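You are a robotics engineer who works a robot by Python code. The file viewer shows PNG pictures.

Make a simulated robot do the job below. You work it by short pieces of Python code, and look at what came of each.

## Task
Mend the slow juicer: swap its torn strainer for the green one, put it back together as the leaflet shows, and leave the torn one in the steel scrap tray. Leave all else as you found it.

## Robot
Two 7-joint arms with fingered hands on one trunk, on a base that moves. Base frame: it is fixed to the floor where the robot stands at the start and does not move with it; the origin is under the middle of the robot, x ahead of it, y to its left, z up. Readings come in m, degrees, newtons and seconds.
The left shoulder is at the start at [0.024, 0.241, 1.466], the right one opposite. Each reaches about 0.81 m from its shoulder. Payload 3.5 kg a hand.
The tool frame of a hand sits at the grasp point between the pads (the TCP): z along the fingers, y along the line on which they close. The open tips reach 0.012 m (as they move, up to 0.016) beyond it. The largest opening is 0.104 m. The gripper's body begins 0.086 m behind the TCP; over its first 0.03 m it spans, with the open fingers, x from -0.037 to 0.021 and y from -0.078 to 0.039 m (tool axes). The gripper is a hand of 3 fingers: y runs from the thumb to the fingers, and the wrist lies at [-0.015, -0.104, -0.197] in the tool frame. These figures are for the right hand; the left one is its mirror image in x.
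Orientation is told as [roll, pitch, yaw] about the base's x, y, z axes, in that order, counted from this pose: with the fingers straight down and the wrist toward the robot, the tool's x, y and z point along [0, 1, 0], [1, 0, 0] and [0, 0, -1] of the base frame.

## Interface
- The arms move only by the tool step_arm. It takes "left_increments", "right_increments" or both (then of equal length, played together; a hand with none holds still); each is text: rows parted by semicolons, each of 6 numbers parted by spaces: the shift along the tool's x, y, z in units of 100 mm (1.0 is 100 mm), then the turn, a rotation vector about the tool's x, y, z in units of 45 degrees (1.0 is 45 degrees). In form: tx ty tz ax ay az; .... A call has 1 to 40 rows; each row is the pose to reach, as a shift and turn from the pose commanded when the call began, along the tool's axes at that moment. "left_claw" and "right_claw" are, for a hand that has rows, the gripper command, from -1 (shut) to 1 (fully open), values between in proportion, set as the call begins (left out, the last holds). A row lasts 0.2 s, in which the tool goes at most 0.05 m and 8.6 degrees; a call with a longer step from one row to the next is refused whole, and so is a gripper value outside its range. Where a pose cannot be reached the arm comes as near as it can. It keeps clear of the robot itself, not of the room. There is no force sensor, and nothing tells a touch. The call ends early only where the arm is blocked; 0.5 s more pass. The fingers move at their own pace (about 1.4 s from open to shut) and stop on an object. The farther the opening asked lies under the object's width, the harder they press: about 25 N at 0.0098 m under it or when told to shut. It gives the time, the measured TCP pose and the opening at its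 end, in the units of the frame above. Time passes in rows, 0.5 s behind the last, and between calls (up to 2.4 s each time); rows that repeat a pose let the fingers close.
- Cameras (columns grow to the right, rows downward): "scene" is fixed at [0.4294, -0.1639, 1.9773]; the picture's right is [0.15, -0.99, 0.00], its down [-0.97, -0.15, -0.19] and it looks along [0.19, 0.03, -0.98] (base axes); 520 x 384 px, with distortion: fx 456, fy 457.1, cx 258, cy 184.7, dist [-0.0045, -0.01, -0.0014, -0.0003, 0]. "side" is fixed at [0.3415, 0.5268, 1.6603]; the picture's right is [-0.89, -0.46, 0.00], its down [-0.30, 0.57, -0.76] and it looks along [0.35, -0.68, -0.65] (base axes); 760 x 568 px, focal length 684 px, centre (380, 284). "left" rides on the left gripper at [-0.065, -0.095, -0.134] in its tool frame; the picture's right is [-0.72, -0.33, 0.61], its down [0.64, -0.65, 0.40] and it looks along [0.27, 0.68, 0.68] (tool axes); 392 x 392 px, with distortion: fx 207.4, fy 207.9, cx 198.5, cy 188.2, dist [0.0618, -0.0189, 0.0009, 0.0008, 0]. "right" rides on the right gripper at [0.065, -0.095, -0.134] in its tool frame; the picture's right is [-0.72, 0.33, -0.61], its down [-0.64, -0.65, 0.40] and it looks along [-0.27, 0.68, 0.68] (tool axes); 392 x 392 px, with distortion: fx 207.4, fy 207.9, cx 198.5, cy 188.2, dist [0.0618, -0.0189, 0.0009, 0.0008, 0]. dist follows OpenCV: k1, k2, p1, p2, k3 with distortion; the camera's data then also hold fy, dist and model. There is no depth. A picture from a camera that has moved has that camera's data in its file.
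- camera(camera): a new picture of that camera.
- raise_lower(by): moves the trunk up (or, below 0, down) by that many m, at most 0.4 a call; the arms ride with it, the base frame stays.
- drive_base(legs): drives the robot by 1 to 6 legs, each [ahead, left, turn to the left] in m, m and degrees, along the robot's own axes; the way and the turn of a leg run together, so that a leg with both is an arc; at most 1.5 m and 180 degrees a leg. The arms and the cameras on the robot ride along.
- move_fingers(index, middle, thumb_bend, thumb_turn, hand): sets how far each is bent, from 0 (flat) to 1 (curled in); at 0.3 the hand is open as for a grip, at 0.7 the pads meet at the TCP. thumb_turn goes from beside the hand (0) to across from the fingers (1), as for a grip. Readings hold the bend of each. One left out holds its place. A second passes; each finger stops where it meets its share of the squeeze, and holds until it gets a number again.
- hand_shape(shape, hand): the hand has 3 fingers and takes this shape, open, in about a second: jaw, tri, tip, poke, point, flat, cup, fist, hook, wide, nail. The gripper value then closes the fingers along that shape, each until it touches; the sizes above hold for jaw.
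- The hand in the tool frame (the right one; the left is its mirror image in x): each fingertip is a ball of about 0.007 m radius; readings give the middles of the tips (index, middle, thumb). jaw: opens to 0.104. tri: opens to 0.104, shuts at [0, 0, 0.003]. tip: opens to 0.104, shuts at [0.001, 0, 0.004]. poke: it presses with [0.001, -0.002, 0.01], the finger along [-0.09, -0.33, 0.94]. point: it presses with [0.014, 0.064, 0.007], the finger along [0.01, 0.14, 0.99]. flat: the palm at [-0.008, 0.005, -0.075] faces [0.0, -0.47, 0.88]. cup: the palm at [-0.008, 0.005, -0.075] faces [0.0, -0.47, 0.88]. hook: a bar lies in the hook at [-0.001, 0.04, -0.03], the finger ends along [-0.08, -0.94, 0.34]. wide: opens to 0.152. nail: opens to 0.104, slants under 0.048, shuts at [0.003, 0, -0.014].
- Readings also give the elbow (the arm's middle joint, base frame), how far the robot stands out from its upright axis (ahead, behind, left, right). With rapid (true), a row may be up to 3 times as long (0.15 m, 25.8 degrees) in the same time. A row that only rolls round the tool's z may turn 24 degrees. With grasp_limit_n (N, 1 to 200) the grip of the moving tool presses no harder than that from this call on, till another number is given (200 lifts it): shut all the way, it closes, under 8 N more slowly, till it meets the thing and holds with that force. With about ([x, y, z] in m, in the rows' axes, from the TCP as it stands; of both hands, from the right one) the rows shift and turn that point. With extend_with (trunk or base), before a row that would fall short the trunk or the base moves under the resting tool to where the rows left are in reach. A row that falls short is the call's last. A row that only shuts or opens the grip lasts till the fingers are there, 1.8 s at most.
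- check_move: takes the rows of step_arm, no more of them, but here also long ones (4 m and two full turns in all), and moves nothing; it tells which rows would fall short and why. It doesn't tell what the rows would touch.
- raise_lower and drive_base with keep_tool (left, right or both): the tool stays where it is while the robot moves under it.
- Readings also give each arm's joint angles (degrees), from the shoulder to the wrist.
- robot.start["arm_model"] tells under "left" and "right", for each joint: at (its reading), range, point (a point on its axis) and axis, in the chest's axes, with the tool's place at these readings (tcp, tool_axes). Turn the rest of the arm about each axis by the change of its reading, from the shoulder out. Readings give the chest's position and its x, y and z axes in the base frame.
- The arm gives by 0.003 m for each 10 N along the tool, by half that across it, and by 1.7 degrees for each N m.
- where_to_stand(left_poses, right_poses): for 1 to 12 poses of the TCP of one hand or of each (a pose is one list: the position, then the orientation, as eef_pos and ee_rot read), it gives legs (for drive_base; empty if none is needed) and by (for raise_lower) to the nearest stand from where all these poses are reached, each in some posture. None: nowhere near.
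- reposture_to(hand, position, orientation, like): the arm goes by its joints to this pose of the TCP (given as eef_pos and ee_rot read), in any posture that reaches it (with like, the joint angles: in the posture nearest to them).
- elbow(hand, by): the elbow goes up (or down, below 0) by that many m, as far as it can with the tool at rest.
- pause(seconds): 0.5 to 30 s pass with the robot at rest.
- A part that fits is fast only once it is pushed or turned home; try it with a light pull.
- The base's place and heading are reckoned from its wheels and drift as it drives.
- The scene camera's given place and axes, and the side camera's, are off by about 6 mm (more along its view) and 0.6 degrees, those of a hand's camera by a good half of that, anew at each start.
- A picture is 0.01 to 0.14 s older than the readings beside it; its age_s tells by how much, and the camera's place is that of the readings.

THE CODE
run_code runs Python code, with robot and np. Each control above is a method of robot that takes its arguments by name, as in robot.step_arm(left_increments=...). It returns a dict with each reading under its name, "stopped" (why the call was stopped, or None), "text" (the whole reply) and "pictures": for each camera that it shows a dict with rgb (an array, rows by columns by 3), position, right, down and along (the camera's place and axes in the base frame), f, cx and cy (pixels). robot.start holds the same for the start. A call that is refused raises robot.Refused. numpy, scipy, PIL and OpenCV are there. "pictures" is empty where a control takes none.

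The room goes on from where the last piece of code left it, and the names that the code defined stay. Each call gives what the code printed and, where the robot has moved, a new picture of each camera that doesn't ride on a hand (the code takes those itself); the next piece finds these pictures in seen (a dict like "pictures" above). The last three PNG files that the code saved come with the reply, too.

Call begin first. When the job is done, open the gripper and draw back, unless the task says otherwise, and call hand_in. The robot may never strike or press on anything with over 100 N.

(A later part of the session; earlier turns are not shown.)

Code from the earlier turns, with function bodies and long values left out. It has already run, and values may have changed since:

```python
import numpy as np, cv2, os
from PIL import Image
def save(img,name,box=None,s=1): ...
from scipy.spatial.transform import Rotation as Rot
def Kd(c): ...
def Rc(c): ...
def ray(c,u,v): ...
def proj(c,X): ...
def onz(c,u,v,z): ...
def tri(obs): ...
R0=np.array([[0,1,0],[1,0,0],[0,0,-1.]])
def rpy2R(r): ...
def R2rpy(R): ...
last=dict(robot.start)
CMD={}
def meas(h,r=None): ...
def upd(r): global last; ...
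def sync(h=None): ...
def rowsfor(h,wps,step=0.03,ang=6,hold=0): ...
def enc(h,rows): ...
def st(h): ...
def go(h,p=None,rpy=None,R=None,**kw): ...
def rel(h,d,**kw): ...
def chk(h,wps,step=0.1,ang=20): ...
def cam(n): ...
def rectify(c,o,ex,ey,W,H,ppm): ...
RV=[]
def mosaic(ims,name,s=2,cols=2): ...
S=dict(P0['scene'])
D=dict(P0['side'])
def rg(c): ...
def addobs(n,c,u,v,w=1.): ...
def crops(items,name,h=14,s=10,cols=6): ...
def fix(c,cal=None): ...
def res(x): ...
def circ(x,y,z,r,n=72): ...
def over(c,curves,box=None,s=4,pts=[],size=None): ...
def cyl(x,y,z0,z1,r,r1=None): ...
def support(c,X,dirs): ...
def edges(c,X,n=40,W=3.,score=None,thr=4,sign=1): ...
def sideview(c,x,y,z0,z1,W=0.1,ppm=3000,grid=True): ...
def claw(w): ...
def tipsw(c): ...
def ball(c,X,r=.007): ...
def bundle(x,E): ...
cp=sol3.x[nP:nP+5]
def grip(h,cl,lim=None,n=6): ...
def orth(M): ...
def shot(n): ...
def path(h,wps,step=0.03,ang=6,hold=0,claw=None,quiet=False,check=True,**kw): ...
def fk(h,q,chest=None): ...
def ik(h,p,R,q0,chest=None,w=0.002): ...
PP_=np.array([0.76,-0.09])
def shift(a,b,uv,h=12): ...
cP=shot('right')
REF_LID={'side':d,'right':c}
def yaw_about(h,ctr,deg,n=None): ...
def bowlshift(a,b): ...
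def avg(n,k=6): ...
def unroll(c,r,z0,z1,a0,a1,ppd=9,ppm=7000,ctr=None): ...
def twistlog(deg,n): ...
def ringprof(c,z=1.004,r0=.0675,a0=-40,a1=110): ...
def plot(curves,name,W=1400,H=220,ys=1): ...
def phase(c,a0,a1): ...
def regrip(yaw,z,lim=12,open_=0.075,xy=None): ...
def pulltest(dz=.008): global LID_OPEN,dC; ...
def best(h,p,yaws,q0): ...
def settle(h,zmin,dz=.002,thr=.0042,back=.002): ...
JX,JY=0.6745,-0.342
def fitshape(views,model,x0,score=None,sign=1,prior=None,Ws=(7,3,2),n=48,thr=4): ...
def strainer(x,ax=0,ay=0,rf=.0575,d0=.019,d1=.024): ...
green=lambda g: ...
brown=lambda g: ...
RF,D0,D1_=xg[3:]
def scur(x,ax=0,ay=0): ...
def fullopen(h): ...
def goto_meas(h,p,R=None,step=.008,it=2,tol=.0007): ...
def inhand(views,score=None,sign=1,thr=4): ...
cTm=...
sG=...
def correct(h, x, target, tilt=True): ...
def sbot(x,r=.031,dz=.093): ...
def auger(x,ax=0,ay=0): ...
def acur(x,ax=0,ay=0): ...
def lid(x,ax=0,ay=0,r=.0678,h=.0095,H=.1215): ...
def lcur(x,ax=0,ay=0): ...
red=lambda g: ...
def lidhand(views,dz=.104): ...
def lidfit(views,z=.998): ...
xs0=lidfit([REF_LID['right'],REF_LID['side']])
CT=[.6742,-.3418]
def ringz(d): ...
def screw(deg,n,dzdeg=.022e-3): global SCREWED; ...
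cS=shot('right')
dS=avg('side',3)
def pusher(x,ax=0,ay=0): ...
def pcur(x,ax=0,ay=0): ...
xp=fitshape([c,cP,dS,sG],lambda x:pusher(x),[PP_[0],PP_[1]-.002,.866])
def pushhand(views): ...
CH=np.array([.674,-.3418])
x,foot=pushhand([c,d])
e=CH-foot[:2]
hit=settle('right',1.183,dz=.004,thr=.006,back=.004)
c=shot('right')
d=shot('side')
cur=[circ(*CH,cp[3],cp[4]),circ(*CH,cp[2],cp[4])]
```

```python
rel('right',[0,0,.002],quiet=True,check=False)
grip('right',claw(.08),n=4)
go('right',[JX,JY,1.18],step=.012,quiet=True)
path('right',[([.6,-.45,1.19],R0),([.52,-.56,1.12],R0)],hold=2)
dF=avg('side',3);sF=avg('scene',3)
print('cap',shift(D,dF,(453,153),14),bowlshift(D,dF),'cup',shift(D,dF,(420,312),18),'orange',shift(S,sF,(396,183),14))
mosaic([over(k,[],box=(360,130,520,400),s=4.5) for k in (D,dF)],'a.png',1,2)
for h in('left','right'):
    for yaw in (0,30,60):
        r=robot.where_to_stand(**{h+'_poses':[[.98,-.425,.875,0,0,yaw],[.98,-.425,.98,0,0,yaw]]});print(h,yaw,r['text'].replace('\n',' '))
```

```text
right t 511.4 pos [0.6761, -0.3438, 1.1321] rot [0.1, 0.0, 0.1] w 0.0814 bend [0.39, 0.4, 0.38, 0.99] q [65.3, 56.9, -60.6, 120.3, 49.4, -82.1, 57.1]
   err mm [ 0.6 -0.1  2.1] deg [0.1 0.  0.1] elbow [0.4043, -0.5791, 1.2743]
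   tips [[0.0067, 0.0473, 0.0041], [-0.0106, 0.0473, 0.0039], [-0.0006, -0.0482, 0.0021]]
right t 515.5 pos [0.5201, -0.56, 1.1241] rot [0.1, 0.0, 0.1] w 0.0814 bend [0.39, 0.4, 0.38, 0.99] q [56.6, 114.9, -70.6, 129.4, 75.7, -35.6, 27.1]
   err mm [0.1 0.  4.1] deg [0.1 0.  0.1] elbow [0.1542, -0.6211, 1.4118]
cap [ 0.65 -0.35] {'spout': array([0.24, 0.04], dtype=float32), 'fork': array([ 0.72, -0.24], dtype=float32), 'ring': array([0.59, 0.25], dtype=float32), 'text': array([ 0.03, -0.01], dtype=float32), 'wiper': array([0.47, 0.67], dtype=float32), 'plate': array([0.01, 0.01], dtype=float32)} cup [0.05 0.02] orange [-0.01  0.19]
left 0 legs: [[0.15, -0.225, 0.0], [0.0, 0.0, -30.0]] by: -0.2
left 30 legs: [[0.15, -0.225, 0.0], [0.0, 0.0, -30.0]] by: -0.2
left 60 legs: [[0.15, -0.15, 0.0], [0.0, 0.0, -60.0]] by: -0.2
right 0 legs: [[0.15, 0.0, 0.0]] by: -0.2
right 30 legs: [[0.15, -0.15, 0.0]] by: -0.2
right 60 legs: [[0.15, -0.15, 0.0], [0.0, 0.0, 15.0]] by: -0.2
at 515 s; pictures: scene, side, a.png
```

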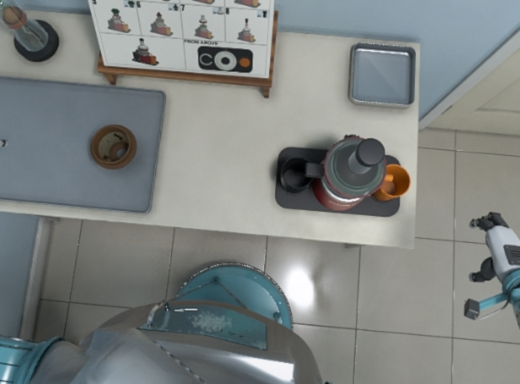

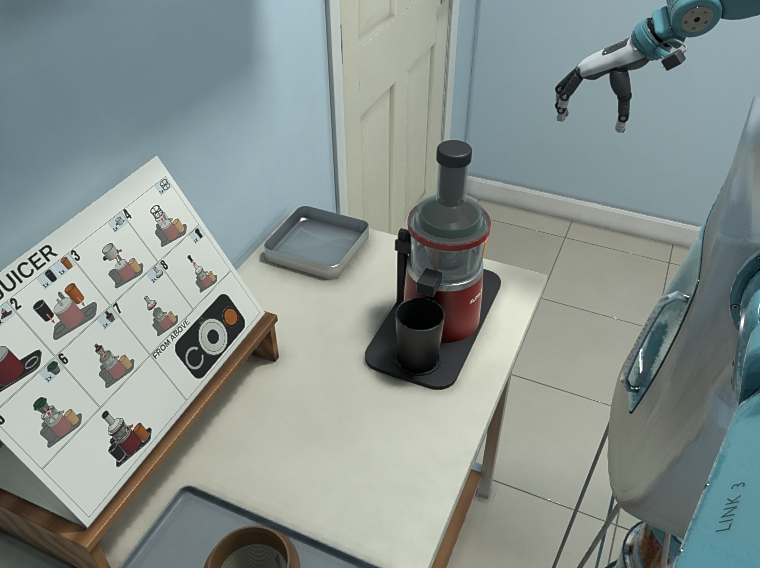

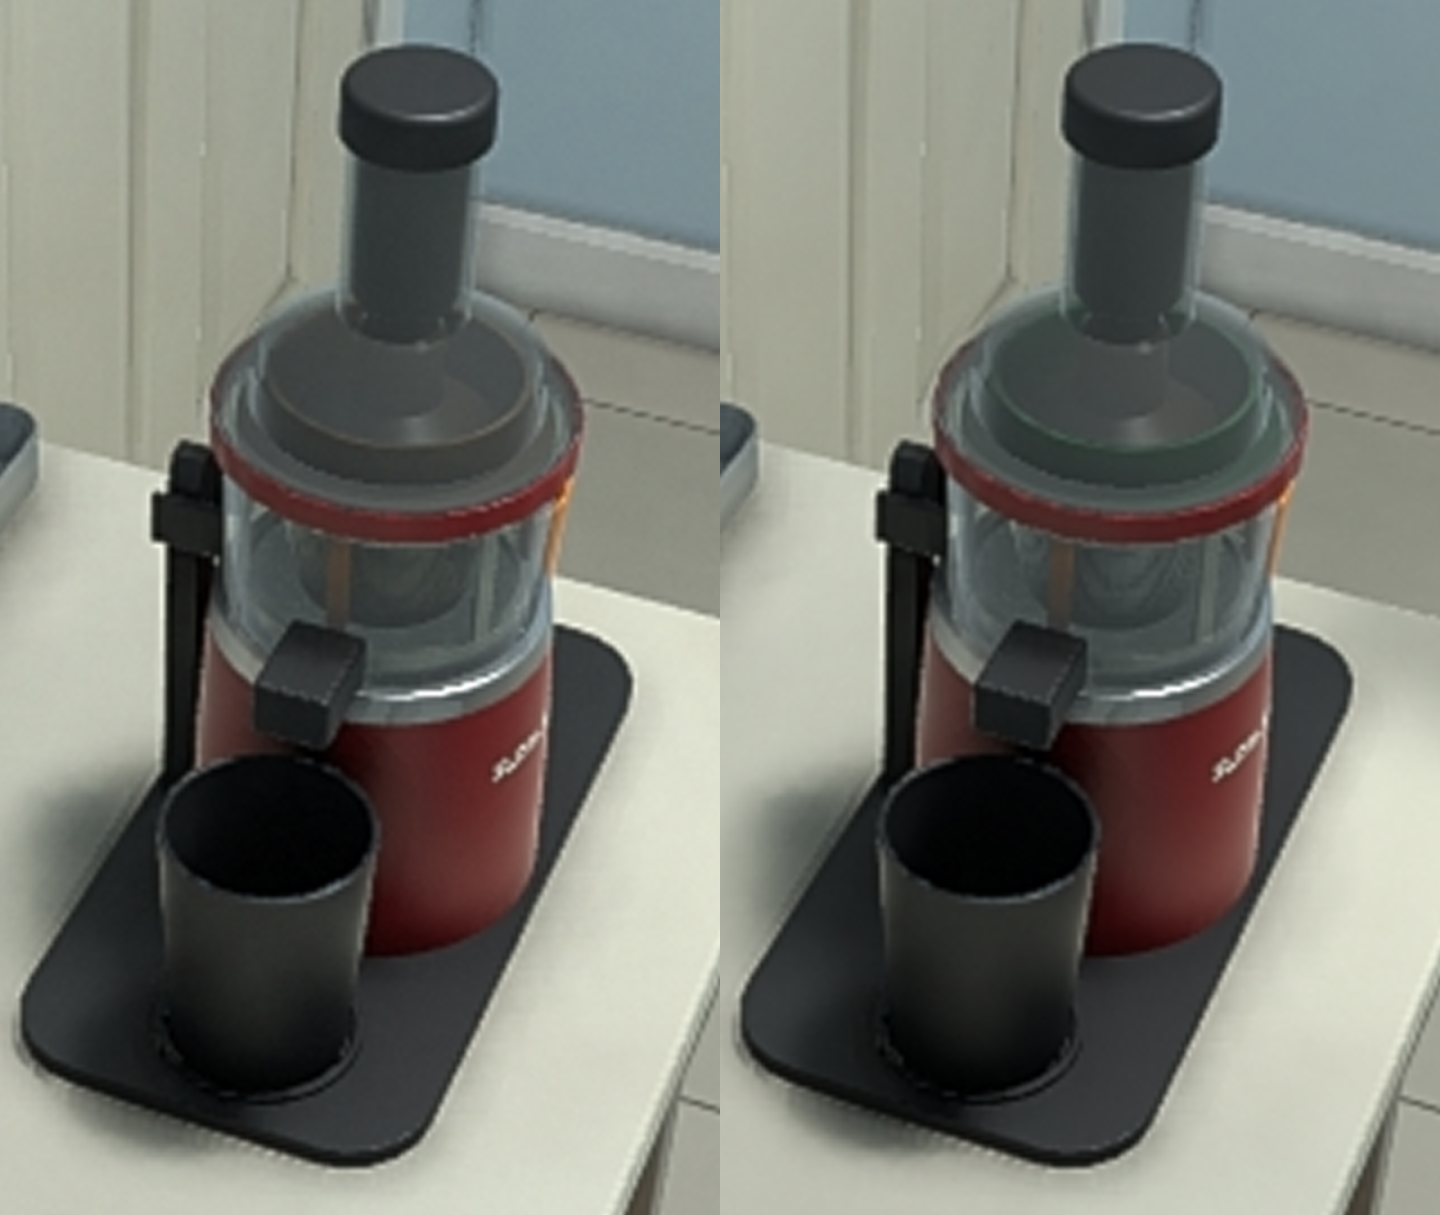

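```python
Df=fix(D);Sf=fix(S)
for n,c_,uv,z in [('wall foot1',Df,(470,200),0),('wall foot2',Df,(600,228),0),('wall foot3',Df,(740,257),0),('door frame',Df,(338,215),.5),('door foot',Sf,(425,128),0),('door foot2',Sf,(519,136),0),('leg foot',Df,(484,495),0),('base front',Sf,(228,262),.15),('base right',Sf,(293,325),.15)]: print(n,onz(c_,*uv,z))
print(onz(fix(RV[0]),256,388,0))
r=upd(robot.elbow(hand='left',by=-0.22));st('left');print(last['left_elbow'])
CMD['left']=shot('left')['tool']
xt2=fitshape([cTm,sF],lambda x:strainer(x,0,0,RF,D0,D1_),[.668,.24,.88],score=lambda g:g[...,0]-g[...,2],sign=-1,thr=2)
def trayrim(x):
    t=np.linspace(0,2*np.pi,80,endpoint=False);r=.018;a=x[4]-r
    P=np.c_[np.sign(np.cos(t))*a+r*np.cos(t),np.sign(np.sin(t))*a+r*np.sin(t),0*t]@Rot.from_euler('z',x[3]).as_matrix().T
    return P+x[:3]
tr=np.array([.99,-.421,.812,np.radians(4.5),.087])
mosaic([over(k,[trayrim(tr),circ(.985,-.425,.786,.031)],size=520) for k in (dF,sF,RV[3])],'a.png',1,3)
```

```text
wall foot1 [ 1.1639 -1.8766  0.    ]
wall foot2 [ 0.6108 -1.9304  0.    ]
wall foot3 [ 0.0786 -1.9901  0.    ]
door frame [ 1.2305 -0.8947  0.5   ]
door foot [ 1.1556 -0.8182  0.    ]
door foot2 [ 1.1843 -1.2422  0.    ]
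leg foot [ 0.5827 -0.5374  0.    ]
base front [ 0.432  -0.0484  0.15  ]
base right [ 0.2346 -0.3357  0.15  ]
[ 0.7615 -1.9799  0.    ]
left t 518.2 pos [0.5483, 0.4486, 0.9775] rot [-0.4, 0.1, 0.4] w 0.117 bend [0.27, 0.26, 0.11, 0.98] q [55.0, 97.7, -91.3, 100.1, 80.1, -14.5, 10.7]
[0.2253, 0.4441, 1.3516]
fit [0.6667 0.2416 0.8807] n [40, 48] med 0.24
at 518 s; pictures: scene, side, a.png
```

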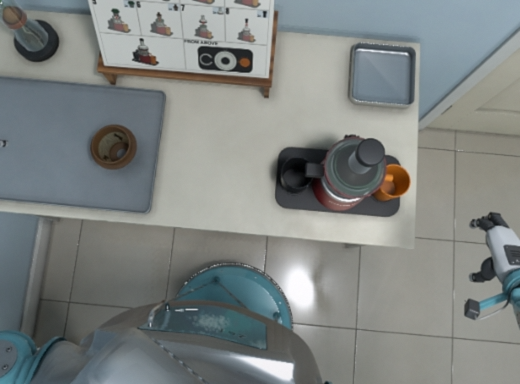

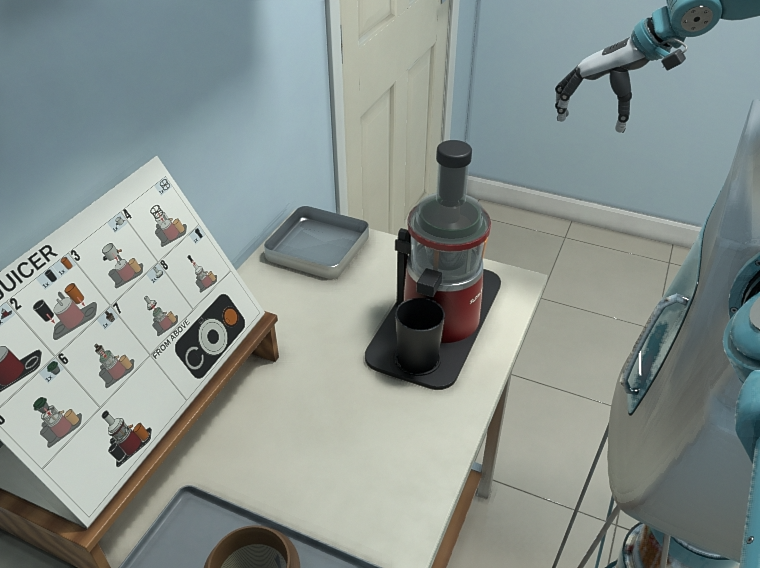

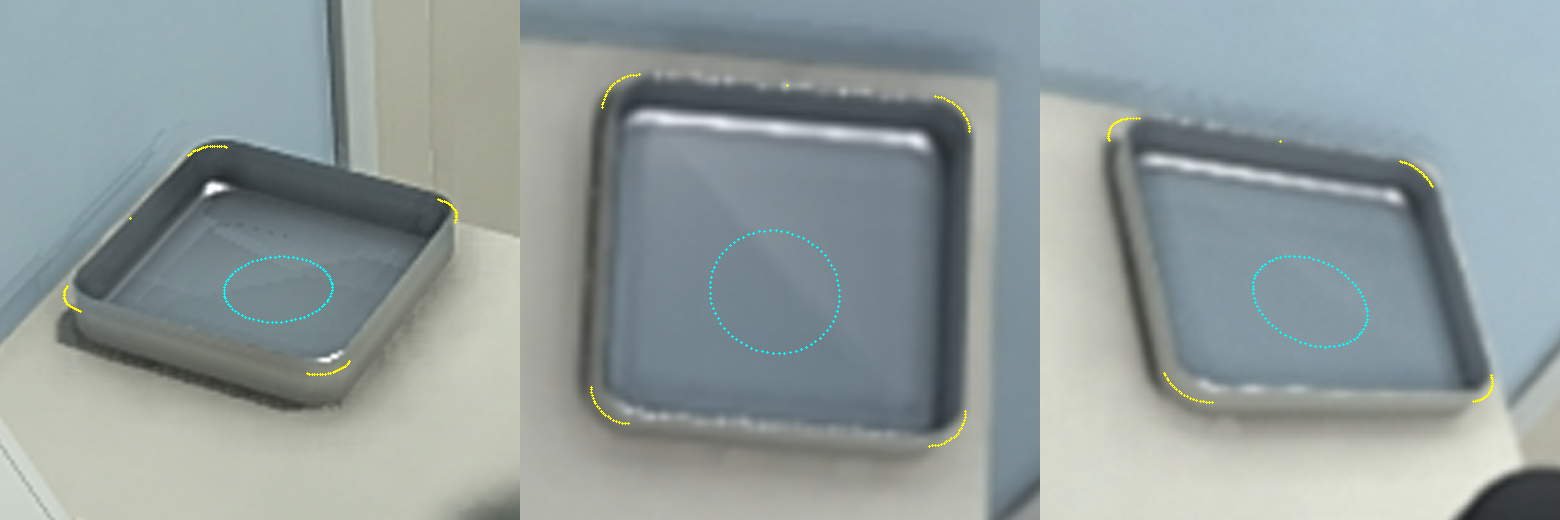

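```python
go('left',[.55,.40,1.02],R=R0,step=.02)
r=upd(robot.elbow(hand='left',by=-0.2));st('left');print(last['left_elbow'])
if last['left_joint angles'][1]>80:
    r=upd(robot.reposture_to(hand='left',position=[.56,.38,1.05],orientation=[0,0,0],like=[0,50,-10,115,40,-70,20]));st('left')
CMD['left']=shot('left')['tool']
path('left',[([xt2[0],xt2[1]-.0012,1.0],R0),([xt2[0],xt2[1]-.0012,.915],R0)],step=.02,hold=2,claw=.55)
c=shot('left');T=tipsw(c);print(T)
x2=fitshape([c],lambda x:strainer(x,0,0,RF,D0,D1_),xt2,prior=np.array([1,1,.0002]),score=lambda g:g[...,0]-g[...,2],sign=-1,thr=2)
Image.fromarray(over(c,scur(x2)+[ball(c,t) for t in T],size=780)).save('a.png')
```

```text
left t 519.6 pos [0.5504, 0.3989, 1.0212] rot [0.4, 0.1, 0.1] w 0.117 bend [0.27, 0.26, 0.11, 0.98] q [59.1, 102.3, -87.0, 114.6, 62.5, -25.6, 30.4]
   err mm [ 0.4 -1.1  1.2] deg [0.4 0.1 0.1] elbow [0.2043, 0.442, 1.3617]
left t 522.4 pos [0.5509, 0.4004, 1.0207] rot [0.2, 0.1, -0.2] w 0.117 bend [0.27, 0.26, 0.11, 0.98] q [155.1, 130.2, -145.7, 114.2, 58.0, -66.6, -1.2]
[0.1739, 0.3864, 1.1643]
left t 528.2 pos [0.5591, 0.38, 1.05] rot [-0.2, 0.1, 0.0] w 0.117 bend [0.27, 0.26, 0.11, 0.98] q [-20.9, 51.1, 34.1, 118.5, 57.5, -72.8, 3.9]
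left t 531.7 pos [0.668, 0.2395, 0.9139] rot [-0.1, -0.1, 0.1] w 0.117 bend [0.27, 0.26, 0.11, 0.98] q [9.2, 37.2, -13.3, 100.7, 26.2, -61.6, 19.5]
   err mm [ 1.3 -0.9 -1.1] deg [-0.1 -0.1  0.1] elbow [0.2917, 0.3208, 1.101]
[[0.7338 0.2339 0.9141]
 [0.7336 0.2506 0.9141]
 [0.6024 0.2397 0.9153]]
fit [0.6673 0.2409 0.8807] n [35] med 0.11
at 532 s; pictures: scene, side, a.png
```

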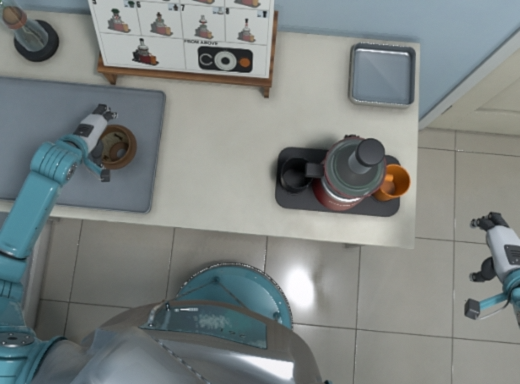

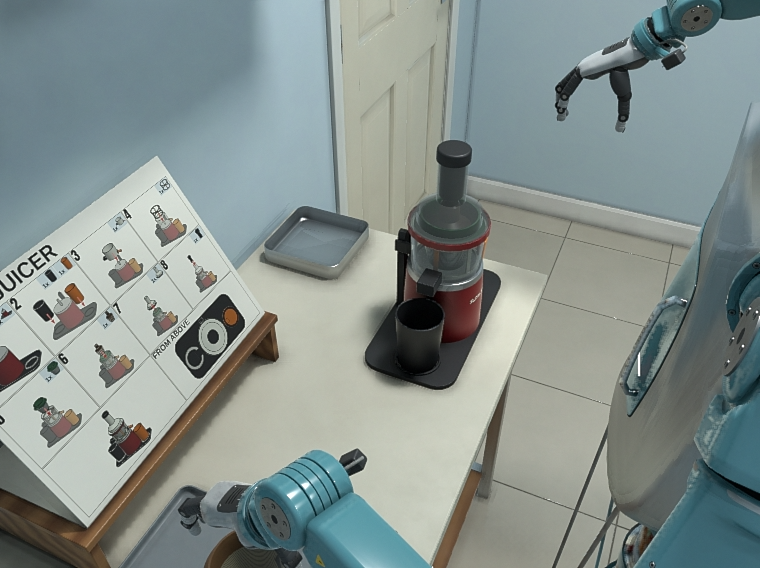

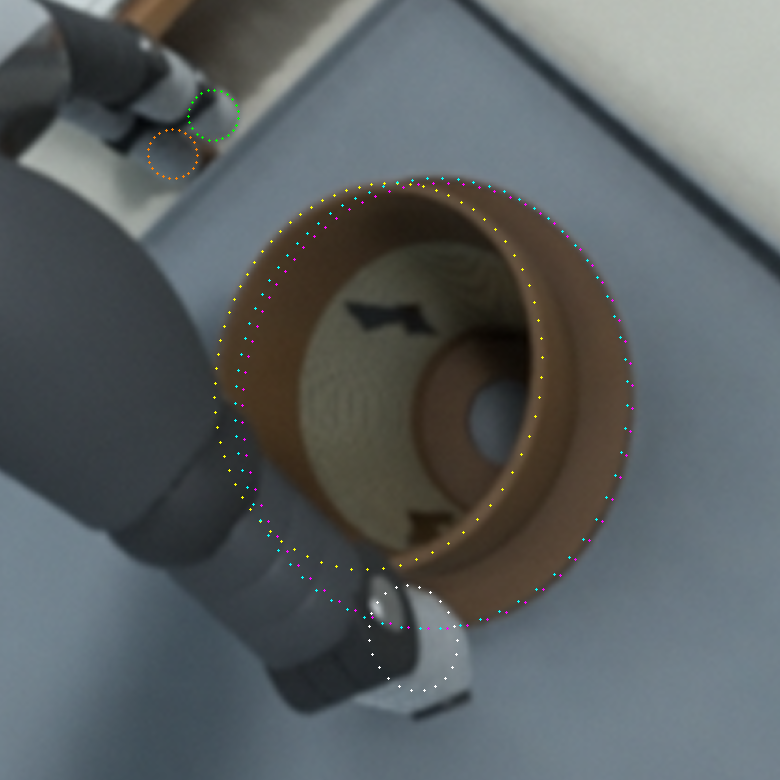

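```python
c=goto_meas('left',[x2[0]+.001,x2[1]-.0012,.875])
grip('left',-1,14)
rel('left',[0,0,.04],step=.006,quiet=True)
path('left',[([.66,.24,1.0],R0),([.55,.17,1.02],R0)],step=.02,hold=2)
cL=shot('left');x=inhand([cL],score=lambda g:g[...,0]-g[...,2],sign=-1,thr=2)
CMD['right']=shot('right')['tool']
go('right',[.45,-.62,1.12],[0,0,-75],hold=2)
c=shot('right')
mosaic([cL['rgb'],c['rgb']],'a.png',2,2)
```

```text
at [0.6685 0.2402 0.8745] err [ 0.2  0.5 -0.5] [-0.1, -0.1, 0.1]
left t 535.5 pos [0.6692, 0.2404, 0.8765] rot [0.0, -0.3, -0.1] w 0.0933 bend [0.33, 0.35, 0.35, 0.98] q [8.5, 34.8, -14.8, 94.4, 24.3, -55.1, 18.1]
   err mm [2.3 0.1 0.2] deg [-0.  -0.3 -0.1] elbow [0.2903, 0.3088, 1.0939]
   tips [[-0.0064, 0.0553, 0.0039], [0.011, 0.052, 0.0038], [-0.0001, -0.0515, 0.003]]
left t 540.1 pos [0.5513, 0.1702, 1.0203] rot [0.0, -0.2, -0.1] w 0.0926 bend [0.33, 0.36, 0.35, 0.98] q [-3.4, 41.6, -9.0, 141.4, 21.7, -87.7, 36.4]
   err mm [1.3 0.2 0.3] deg [-0.  -0.2 -0.1] elbow [0.2403, 0.3425, 1.1118]
fit [0.5487 0.1728 1.0244 0.0398 0.0381] n [40] med 0.17
  offset mm [-2.5  1.9  4.5] tilt deg [2.3 2.2]
right t 543.2 pos [0.4504, -0.6202, 1.1174] rot [0.0, -0.3, -75.1] w 0.0814 bend [0.39, 0.4, 0.38, 0.99] q [62.9, 112.4, -73.7, 139.7, 52.3, -85.9, 110.7]
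   err mm [ 0.4 -0.2 -2.6] deg [-0.3 -0.1 -0.1] elbow [0.158, -0.6251, 1.389]
at 543 s; pictures: scene, side, a.png
```

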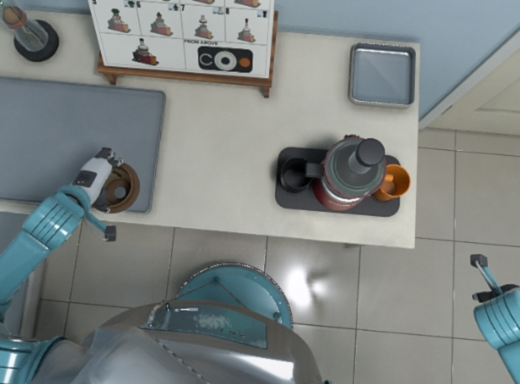

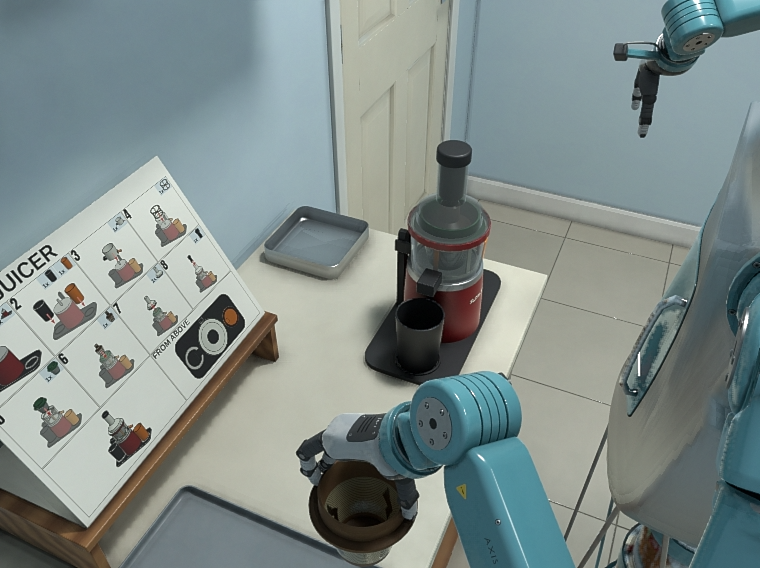

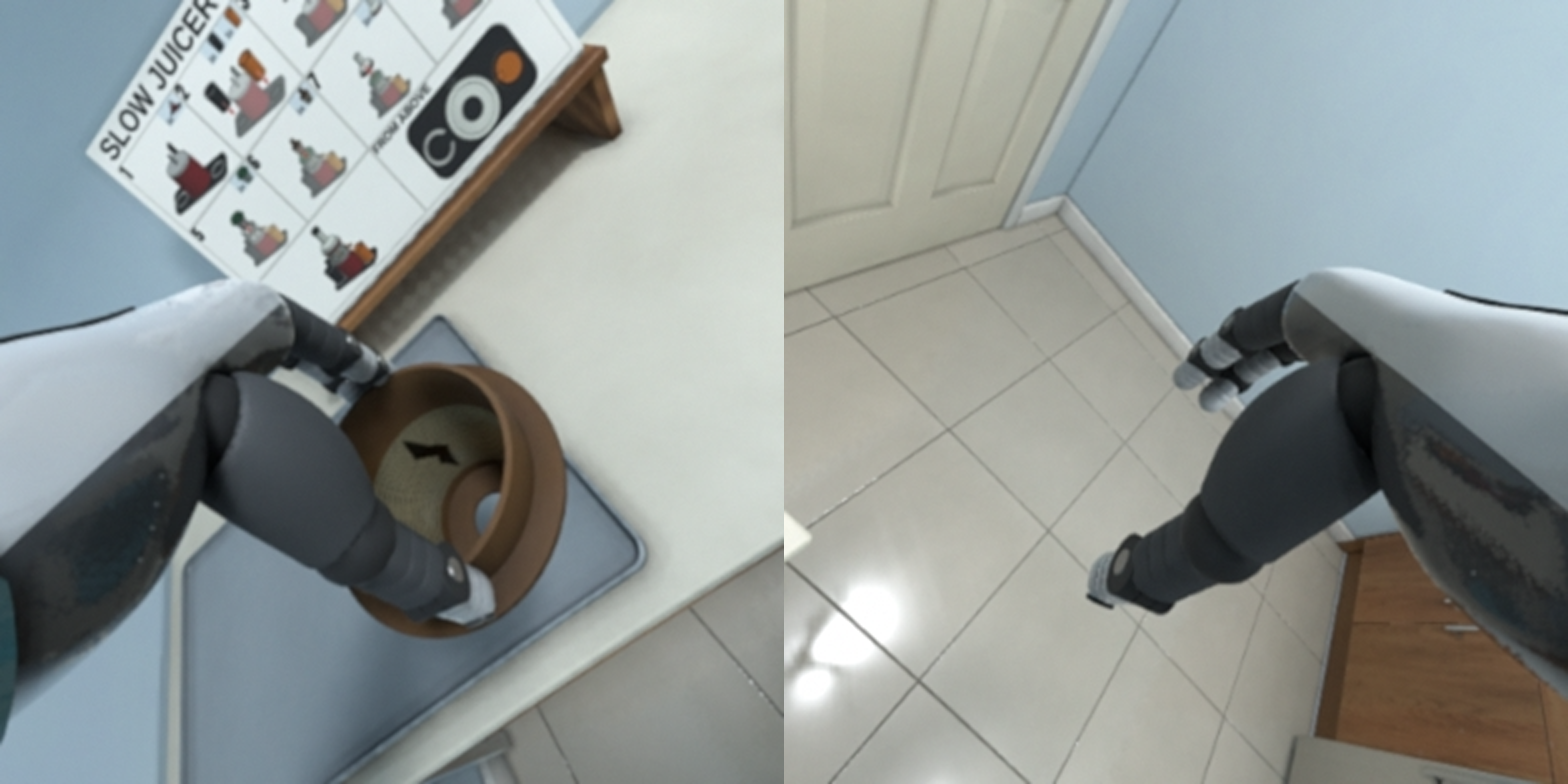

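```python
cf=fix(c);print(onz(cf,278,272,0),onz(cf,266,368,0),onz(cf,256,368,0),onz(cf,250,391,0))
back=max(onz(cf,u,v,0)[0] for u,v in[(278,272),(266,368),(256,368),(250,391)]);print(back)
assert back<-0.3
r=upd(robot.drive_base(legs=[[-0.11,0,0],[0,-0.835,0]]));print(r['text'])
```

```text
[-0.8142 -2.0377  0.    ] [-0.9308 -1.2757  0.    ] [-0.8419 -1.2159  0.    ] [-0.84   -1.0846  0.    ]
-0.8141738710062147
t: 548.6
left_eef_pos: [0.4456, -0.6664, 1.0211]
left_ee_rot: [0.1, 0.0, -0.6]
left_width: 0.0913
left_shape: wide
left_bend: [0.34, 0.35, 0.37, 0.99]
left_fingertips: [[-0.0057, 0.0534, 0.004], [0.0116, 0.0536, 0.0046], [0.0017, -0.0521, 0.003]]
left_joint angles: [-3.3, 41.6, -9.0, 141.4, 21.8, -87.8, 36.4]
left_elbow: [0.1359, -0.4917, 1.1126]
right_eef_pos: [0.3359, -1.4559, 1.1169]
right_ee_rot: [0.1, -0.3, -75.7]
right_width: 0.0814
right_shape: jaw
right_bend: [0.39, 0.4, 0.38, 0.99]
right_fingertips: [[0.0067, 0.0473, 0.0041], [-0.0106, 0.0473, 0.0039], [-0.0006, -0.0482, 0.0021]]
right_joint angles: [62.8, 112.4, -73.8, 139.7, 52.2, -85.7, 110.6]
right_elbow: [0.0437, -1.4587, 1.3927]
trunk travel left (down, up): [-0.435, 0.319]
robot x, y, heading: [0.0885, -0.9297, -0.8]
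stands out: [0.426, 0.24, 0.512, 0.597]
chest position: [0.1074, -0.9294, 1.3406]
chest axes: [[0.9989, -0.0122, -0.0452], [0.0122, 0.9999, -0.0007], [0.0452, 0.0001, 0.999]]
at 549 s; pictures: scene, side
```

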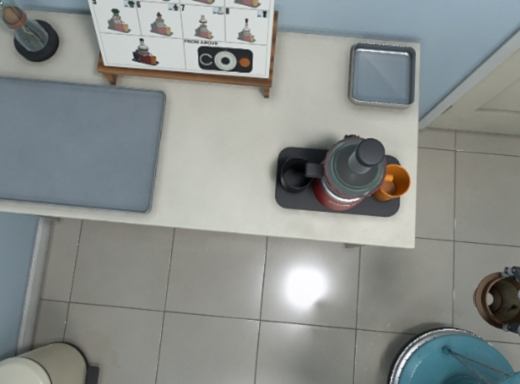

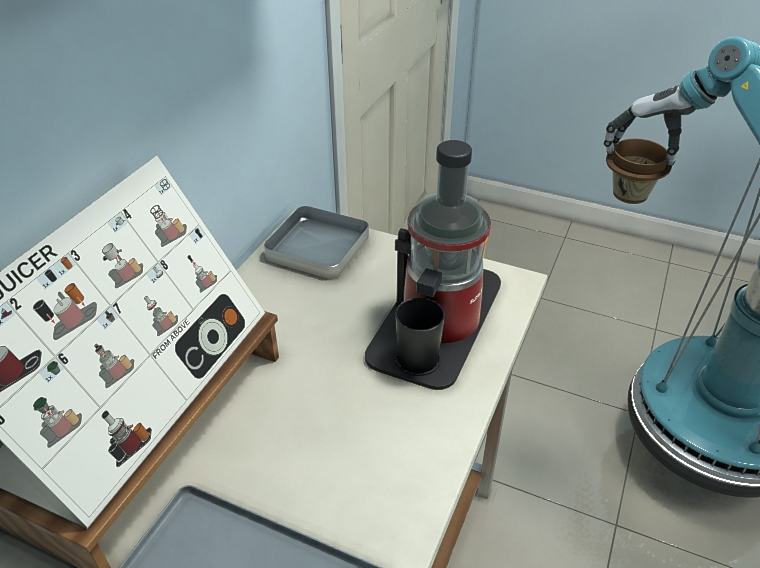

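```python
brownS=lambda g:g[...,0]-g[...,2]
def drift():
    c=shot('left');d=shot('side');s=shot('scene')
    xh_=inhand([c],score=brownS,sign=-1,thr=2)
    xw=fitshape([d,s],lambda x:strainer(x,xh_[3],xh_[4],RF,D0,D1_),xh_[:3],Ws=(20,10,4,2),prior=np.array([1,1,.001]))
    print('world minus reading mm',((xw-xh_[:3])*1e3).round(1));return xw-xh_[:3],(c,d,s),xw,xh_
e,vv,xw,xh_=drift()
mosaic([over(k,scur(xw,*xh_[3:]),size=500) for k in vv[1:]],'b.png',1,2)
assert np.abs(e).max()<.03
r=upd(robot.drive_base(legs=[[0.43,0.005,0],[0,0,21]]));print(r['text'])
CMD['left']=shot('left')['tool'];CMD['right']=shot('right')['tool']
e,vv,xw,xh_=drift()
mosaic([over(k,scur(xw,*xh_[3:]),size=500) for k in vv[1:]]+[cv2.resize(vv[0]['rgb'],(500,500))],'a.png',1,3)
```

```text
fit [ 0.4412 -0.6633  1.0298 -0.0872  0.0753] n [31] med 0.25
  offset mm [-3.7  3.1  8.9] tilt deg [-5.   4.3]
fit [ 0.4403 -0.6791  1.0236] n [39, 28] med 0.34
world minus reading mm [ -0.9 -15.8  -6.2]
t: 552.5
left_eef_pos: [0.7569, -0.5582, 1.0204]
left_ee_rot: [0.0, -0.2, 20.6]
left_width: 0.0929
left_shape: wide
left_bend: [0.33, 0.35, 0.35, 0.99]
left_fingertips: [[-0.0057, 0.0534, 0.004], [0.0116, 0.0536, 0.0046], [0.0026, -0.0514, 0.0026]]
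left_joint angles: [-3.3, 41.6, -8.9, 141.4, 21.9, -87.7, 36.4]
left_elbow: [0.4063, -0.5062, 1.1091]
right_eef_pos: [0.9407, -1.3329, 1.1179]
right_ee_rot: [0.0, -0.3, -54.6]
right_width: 0.0814
right_shape: jaw
right_bend: [0.39, 0.4, 0.38, 0.99]
right_fingertips: [[0.0067, 0.0473, 0.0041], [-0.0106, 0.0473, 0.0039], [-0.0006, -0.0482, 0.0021]]
right_joint angles: [62.8, 112.4, -73.8, 139.7, 52.2, -85.8, 110.6]
right_elbow: [0.6716, -1.4414, 1.3916]
trunk travel left (down, up): [-0.435, 0.319]
robot x, y, heading: [0.5205, -0.9289, 20.3]
stands out: [0.426, 0.24, 0.511, 0.598]
chest position: [0.5354, -0.9278, 1.3406]
chest axes: [[0.9359, 0.3493, -0.0452], [-0.3497, 0.9369, 0.0002], [0.0424, 0.0156, 0.999]]
fit [ 0.7543 -0.5599  1.0327 -0.0163  0.1937] n [30] med 0.52
  offset mm [-2.3 -2.  12.2] tilt deg [-0.9 11.1]
fit [ 0.7544 -0.5661  1.0327] n [29, 35] med 0.4
world minus reading mm [ 0.1 -6.2  0. ]
at 552 s; pictures: scene, side, b.png, a.png
```

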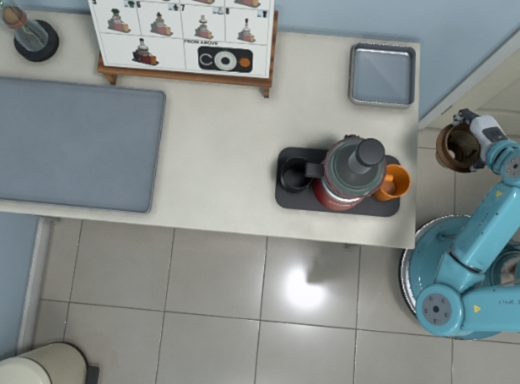

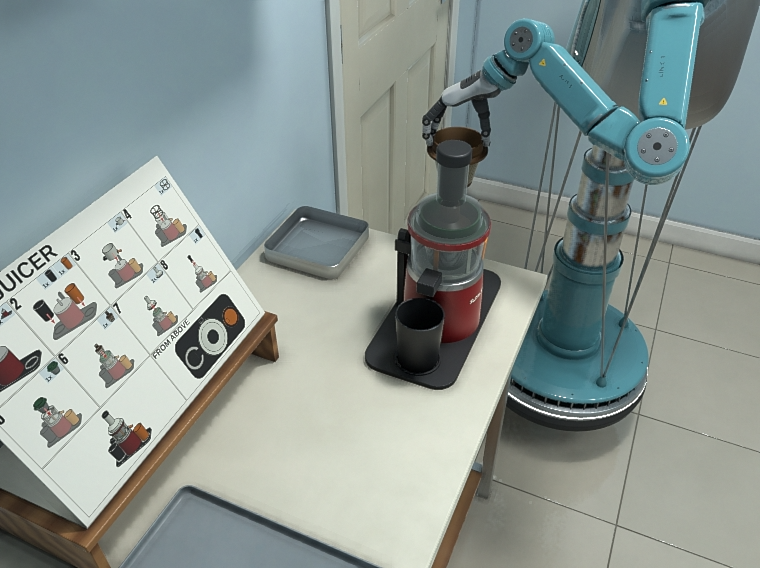

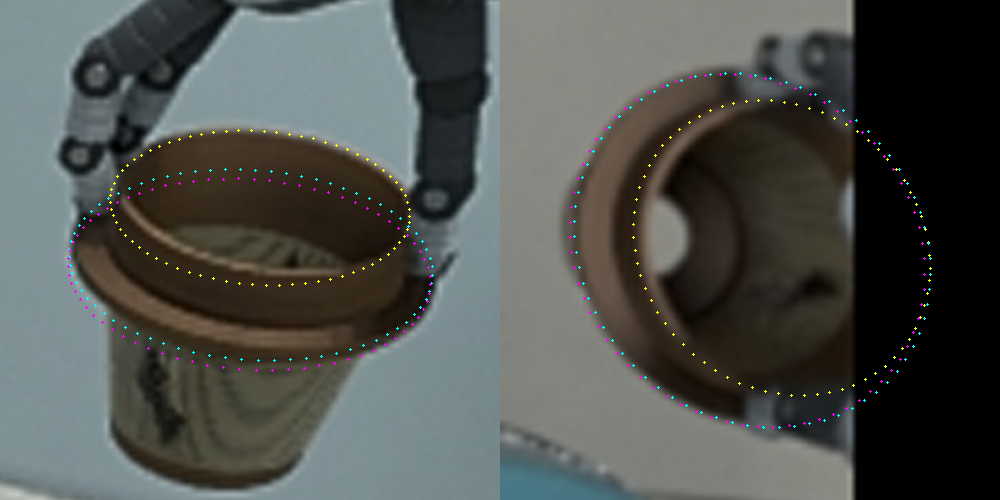

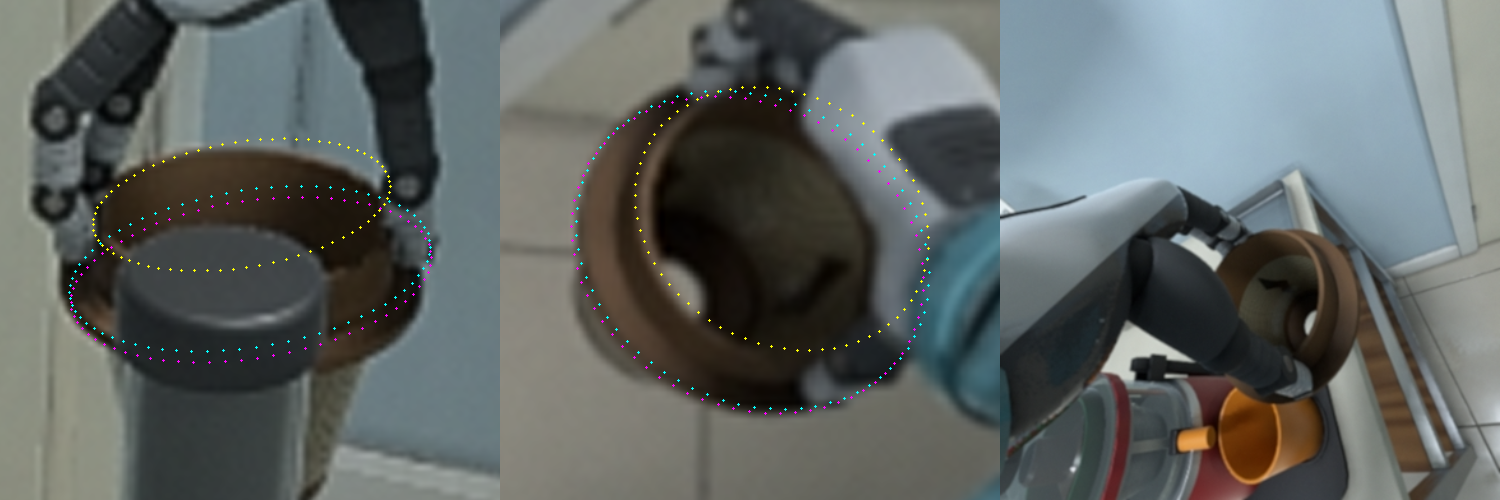

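```python
R20=rpy2R([0,0,20])
chk('left',[([.88,-.50,1.0],R20),([.985,-.415,.96],R20),([.985,-.415,.87],R20)],step=.03)
go('left',[.88,-.50,1.0],R=R20,step=.015,hold=1)
el=np.array(last['left_elbow']);print('elbow to juicer',np.linalg.norm(el[:2]-[JX,JY]))
assert np.linalg.norm(el[:2]-[JX,JY])>.15
go('left',[.985,-.415,.95],R=R20,step=.015,hold=2)
el=np.array(last['left_elbow']);print('elbow to juicer',np.linalg.norm(el[:2]-[JX,JY]))
c=shot('left');d=shot('side');s=shot('scene');p=c['tool'][0]
xw=fitshape([d,s],lambda x:strainer(x,x[3],x[4],RF,D0,D1_),[p[0]-.002,p[1]-.008,p[2]+.004,0,0],score=brownS,sign=-1,thr=1.5,Ws=(14,7,3),prior=np.array([1,1,.002,.05,.05]))
print(np.degrees(xw[3:]),sbot(xw).mean(0))
tr[2]=.819
mosaic([over(k,scur(xw,*xw[3:])+[sbot(xw),trayrim(tr),circ(*sbot(xw).mean(0)[:2],.786,.031)],size=700) for k in (d,s)],'a.png',1,2)
save(c['rgb'],'b.png',None,2)
```

```text
every row is in reach
left fingertips at the last pose, as now bent (base frame): [[1.038, -0.402, 0.866], [1.032, -0.386, 0.866], [0.936, -0.431, 0.867]]
left t 555.0 pos [0.8812, -0.5005, 1.0009] rot [0.0, 0.1, 20.0] w 0.0926 bend [0.33, 0.35, 0.36, 0.98] q [21.1, 33.8, -17.9, 110.2, 24.4, -80.6, 25.6]
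   err mm [ 1.2 -0.5  0.9] deg [-0.   0.1  0. ] elbow [0.5118, -0.5062, 1.1056]
elbow to juicer 0.23115564020806406
left t 557.8 pos [0.9857, -0.4168, 0.9512] rot [0.0, 0.1, 20.0] w 0.0923 bend [0.33, 0.35, 0.35, 0.98] q [42.0, 24.6, -22.2, 64.2, 27.9, -59.9, 8.0]
   err mm [ 0.7 -1.8  1.2] deg [-0.   0.1  0. ] elbow [0.6144, -0.5164, 1.1374]
elbow to juicer 0.18446509154850949
fit [ 0.9833 -0.4299  0.9565 -0.0029  0.022 ] n [43, 35] med 0.17
[-0.1642  1.2611] [ 0.9813 -0.4302  0.8635]
at 558 s; pictures: scene, side, a.png, b.png
```

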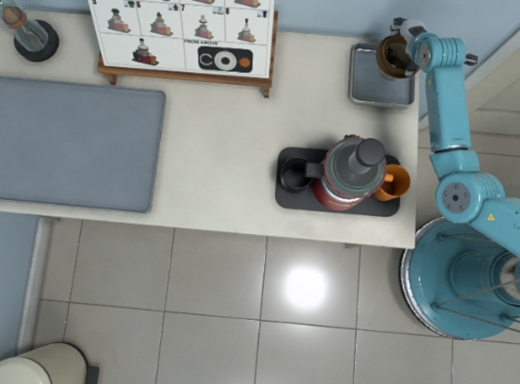

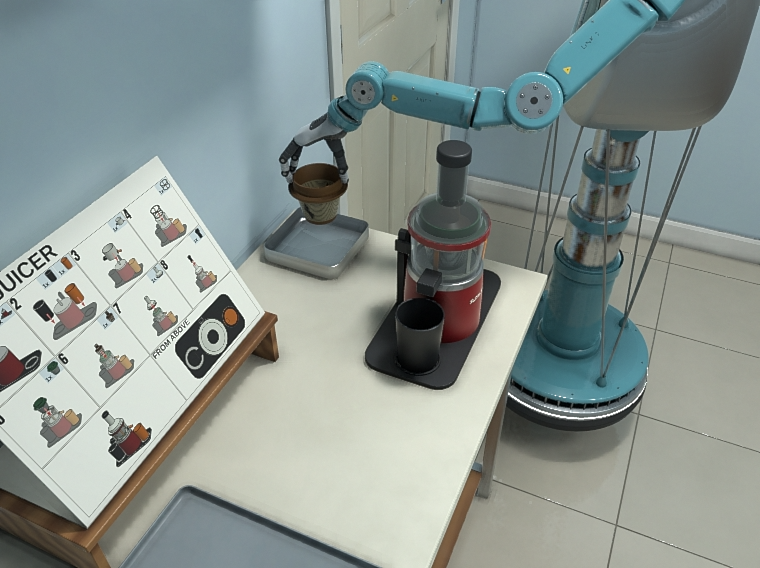

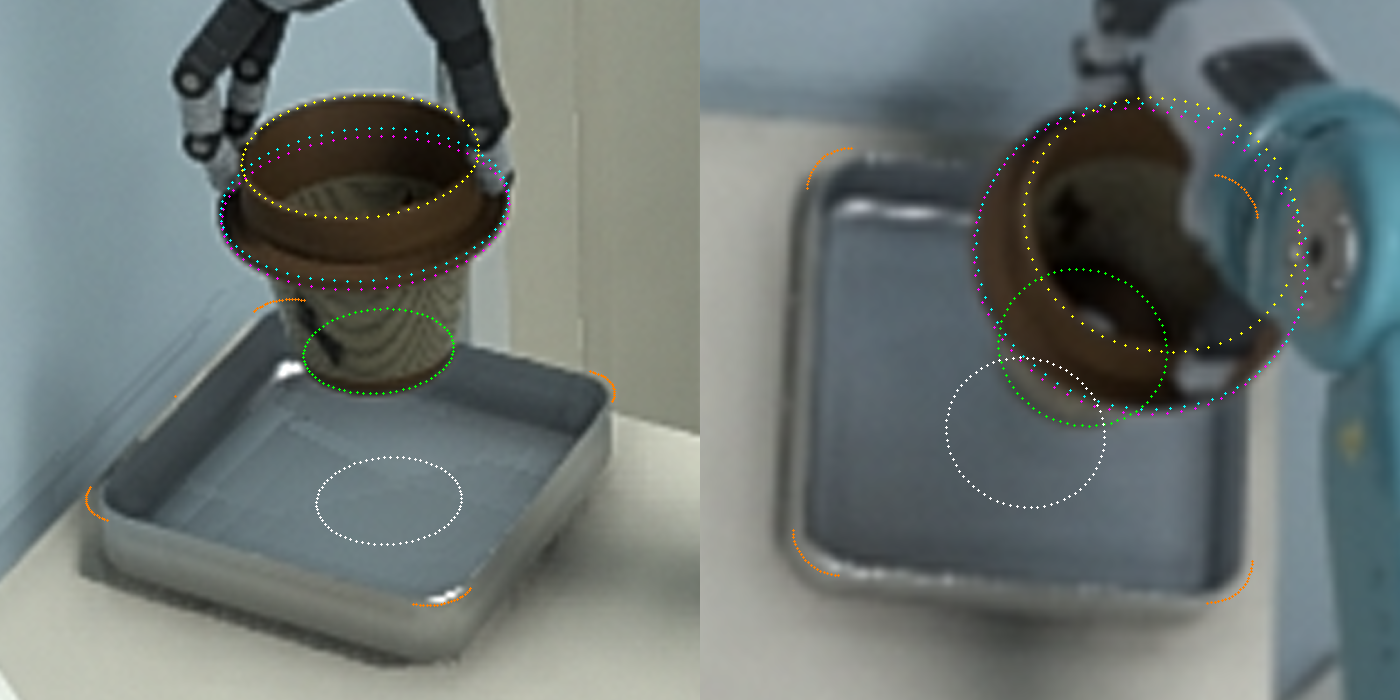

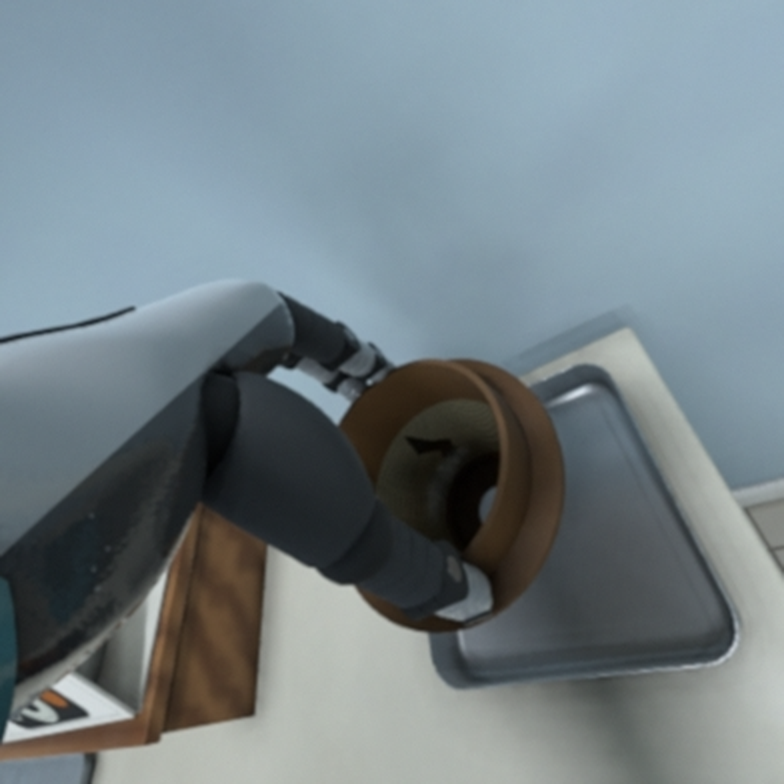

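```python
print(CMD)
r=robot.camera(camera='side')
print(r['text'][:2500])
from PIL import Image
Image.fromarray(r['pictures']['side']['rgb']).save('side_now.png')
r=robot.camera(camera='scene')
Image.fromarray(r['pictures']['scene']['rgb']).resize((1040,768)).save('scene_now.png')
r=robot.camera(camera='left')
Image.fromarray(r['pictures']['left']['rgb']).resize((784,784)).save('left_now.png')
```

```text
{'left': (array([ 0.985, -0.415,  0.95 ]), array([[-0.342 ,  0.9397,  0.    ],
       [ 0.9397,  0.342 , -0.    ],
       [ 0.    , -0.    , -1.    ]])), 'right': (array([ 0.9403, -1.333 ,  1.1177]), array([[ 0.8153,  0.579 ,  0.0028],
       [ 0.579 , -0.8153, -0.0049],
       [-0.0006,  0.0056, -1.    ]]))}
taken
at 558 s; pictures: side_now.png, scene_now.png, left_now.png
```

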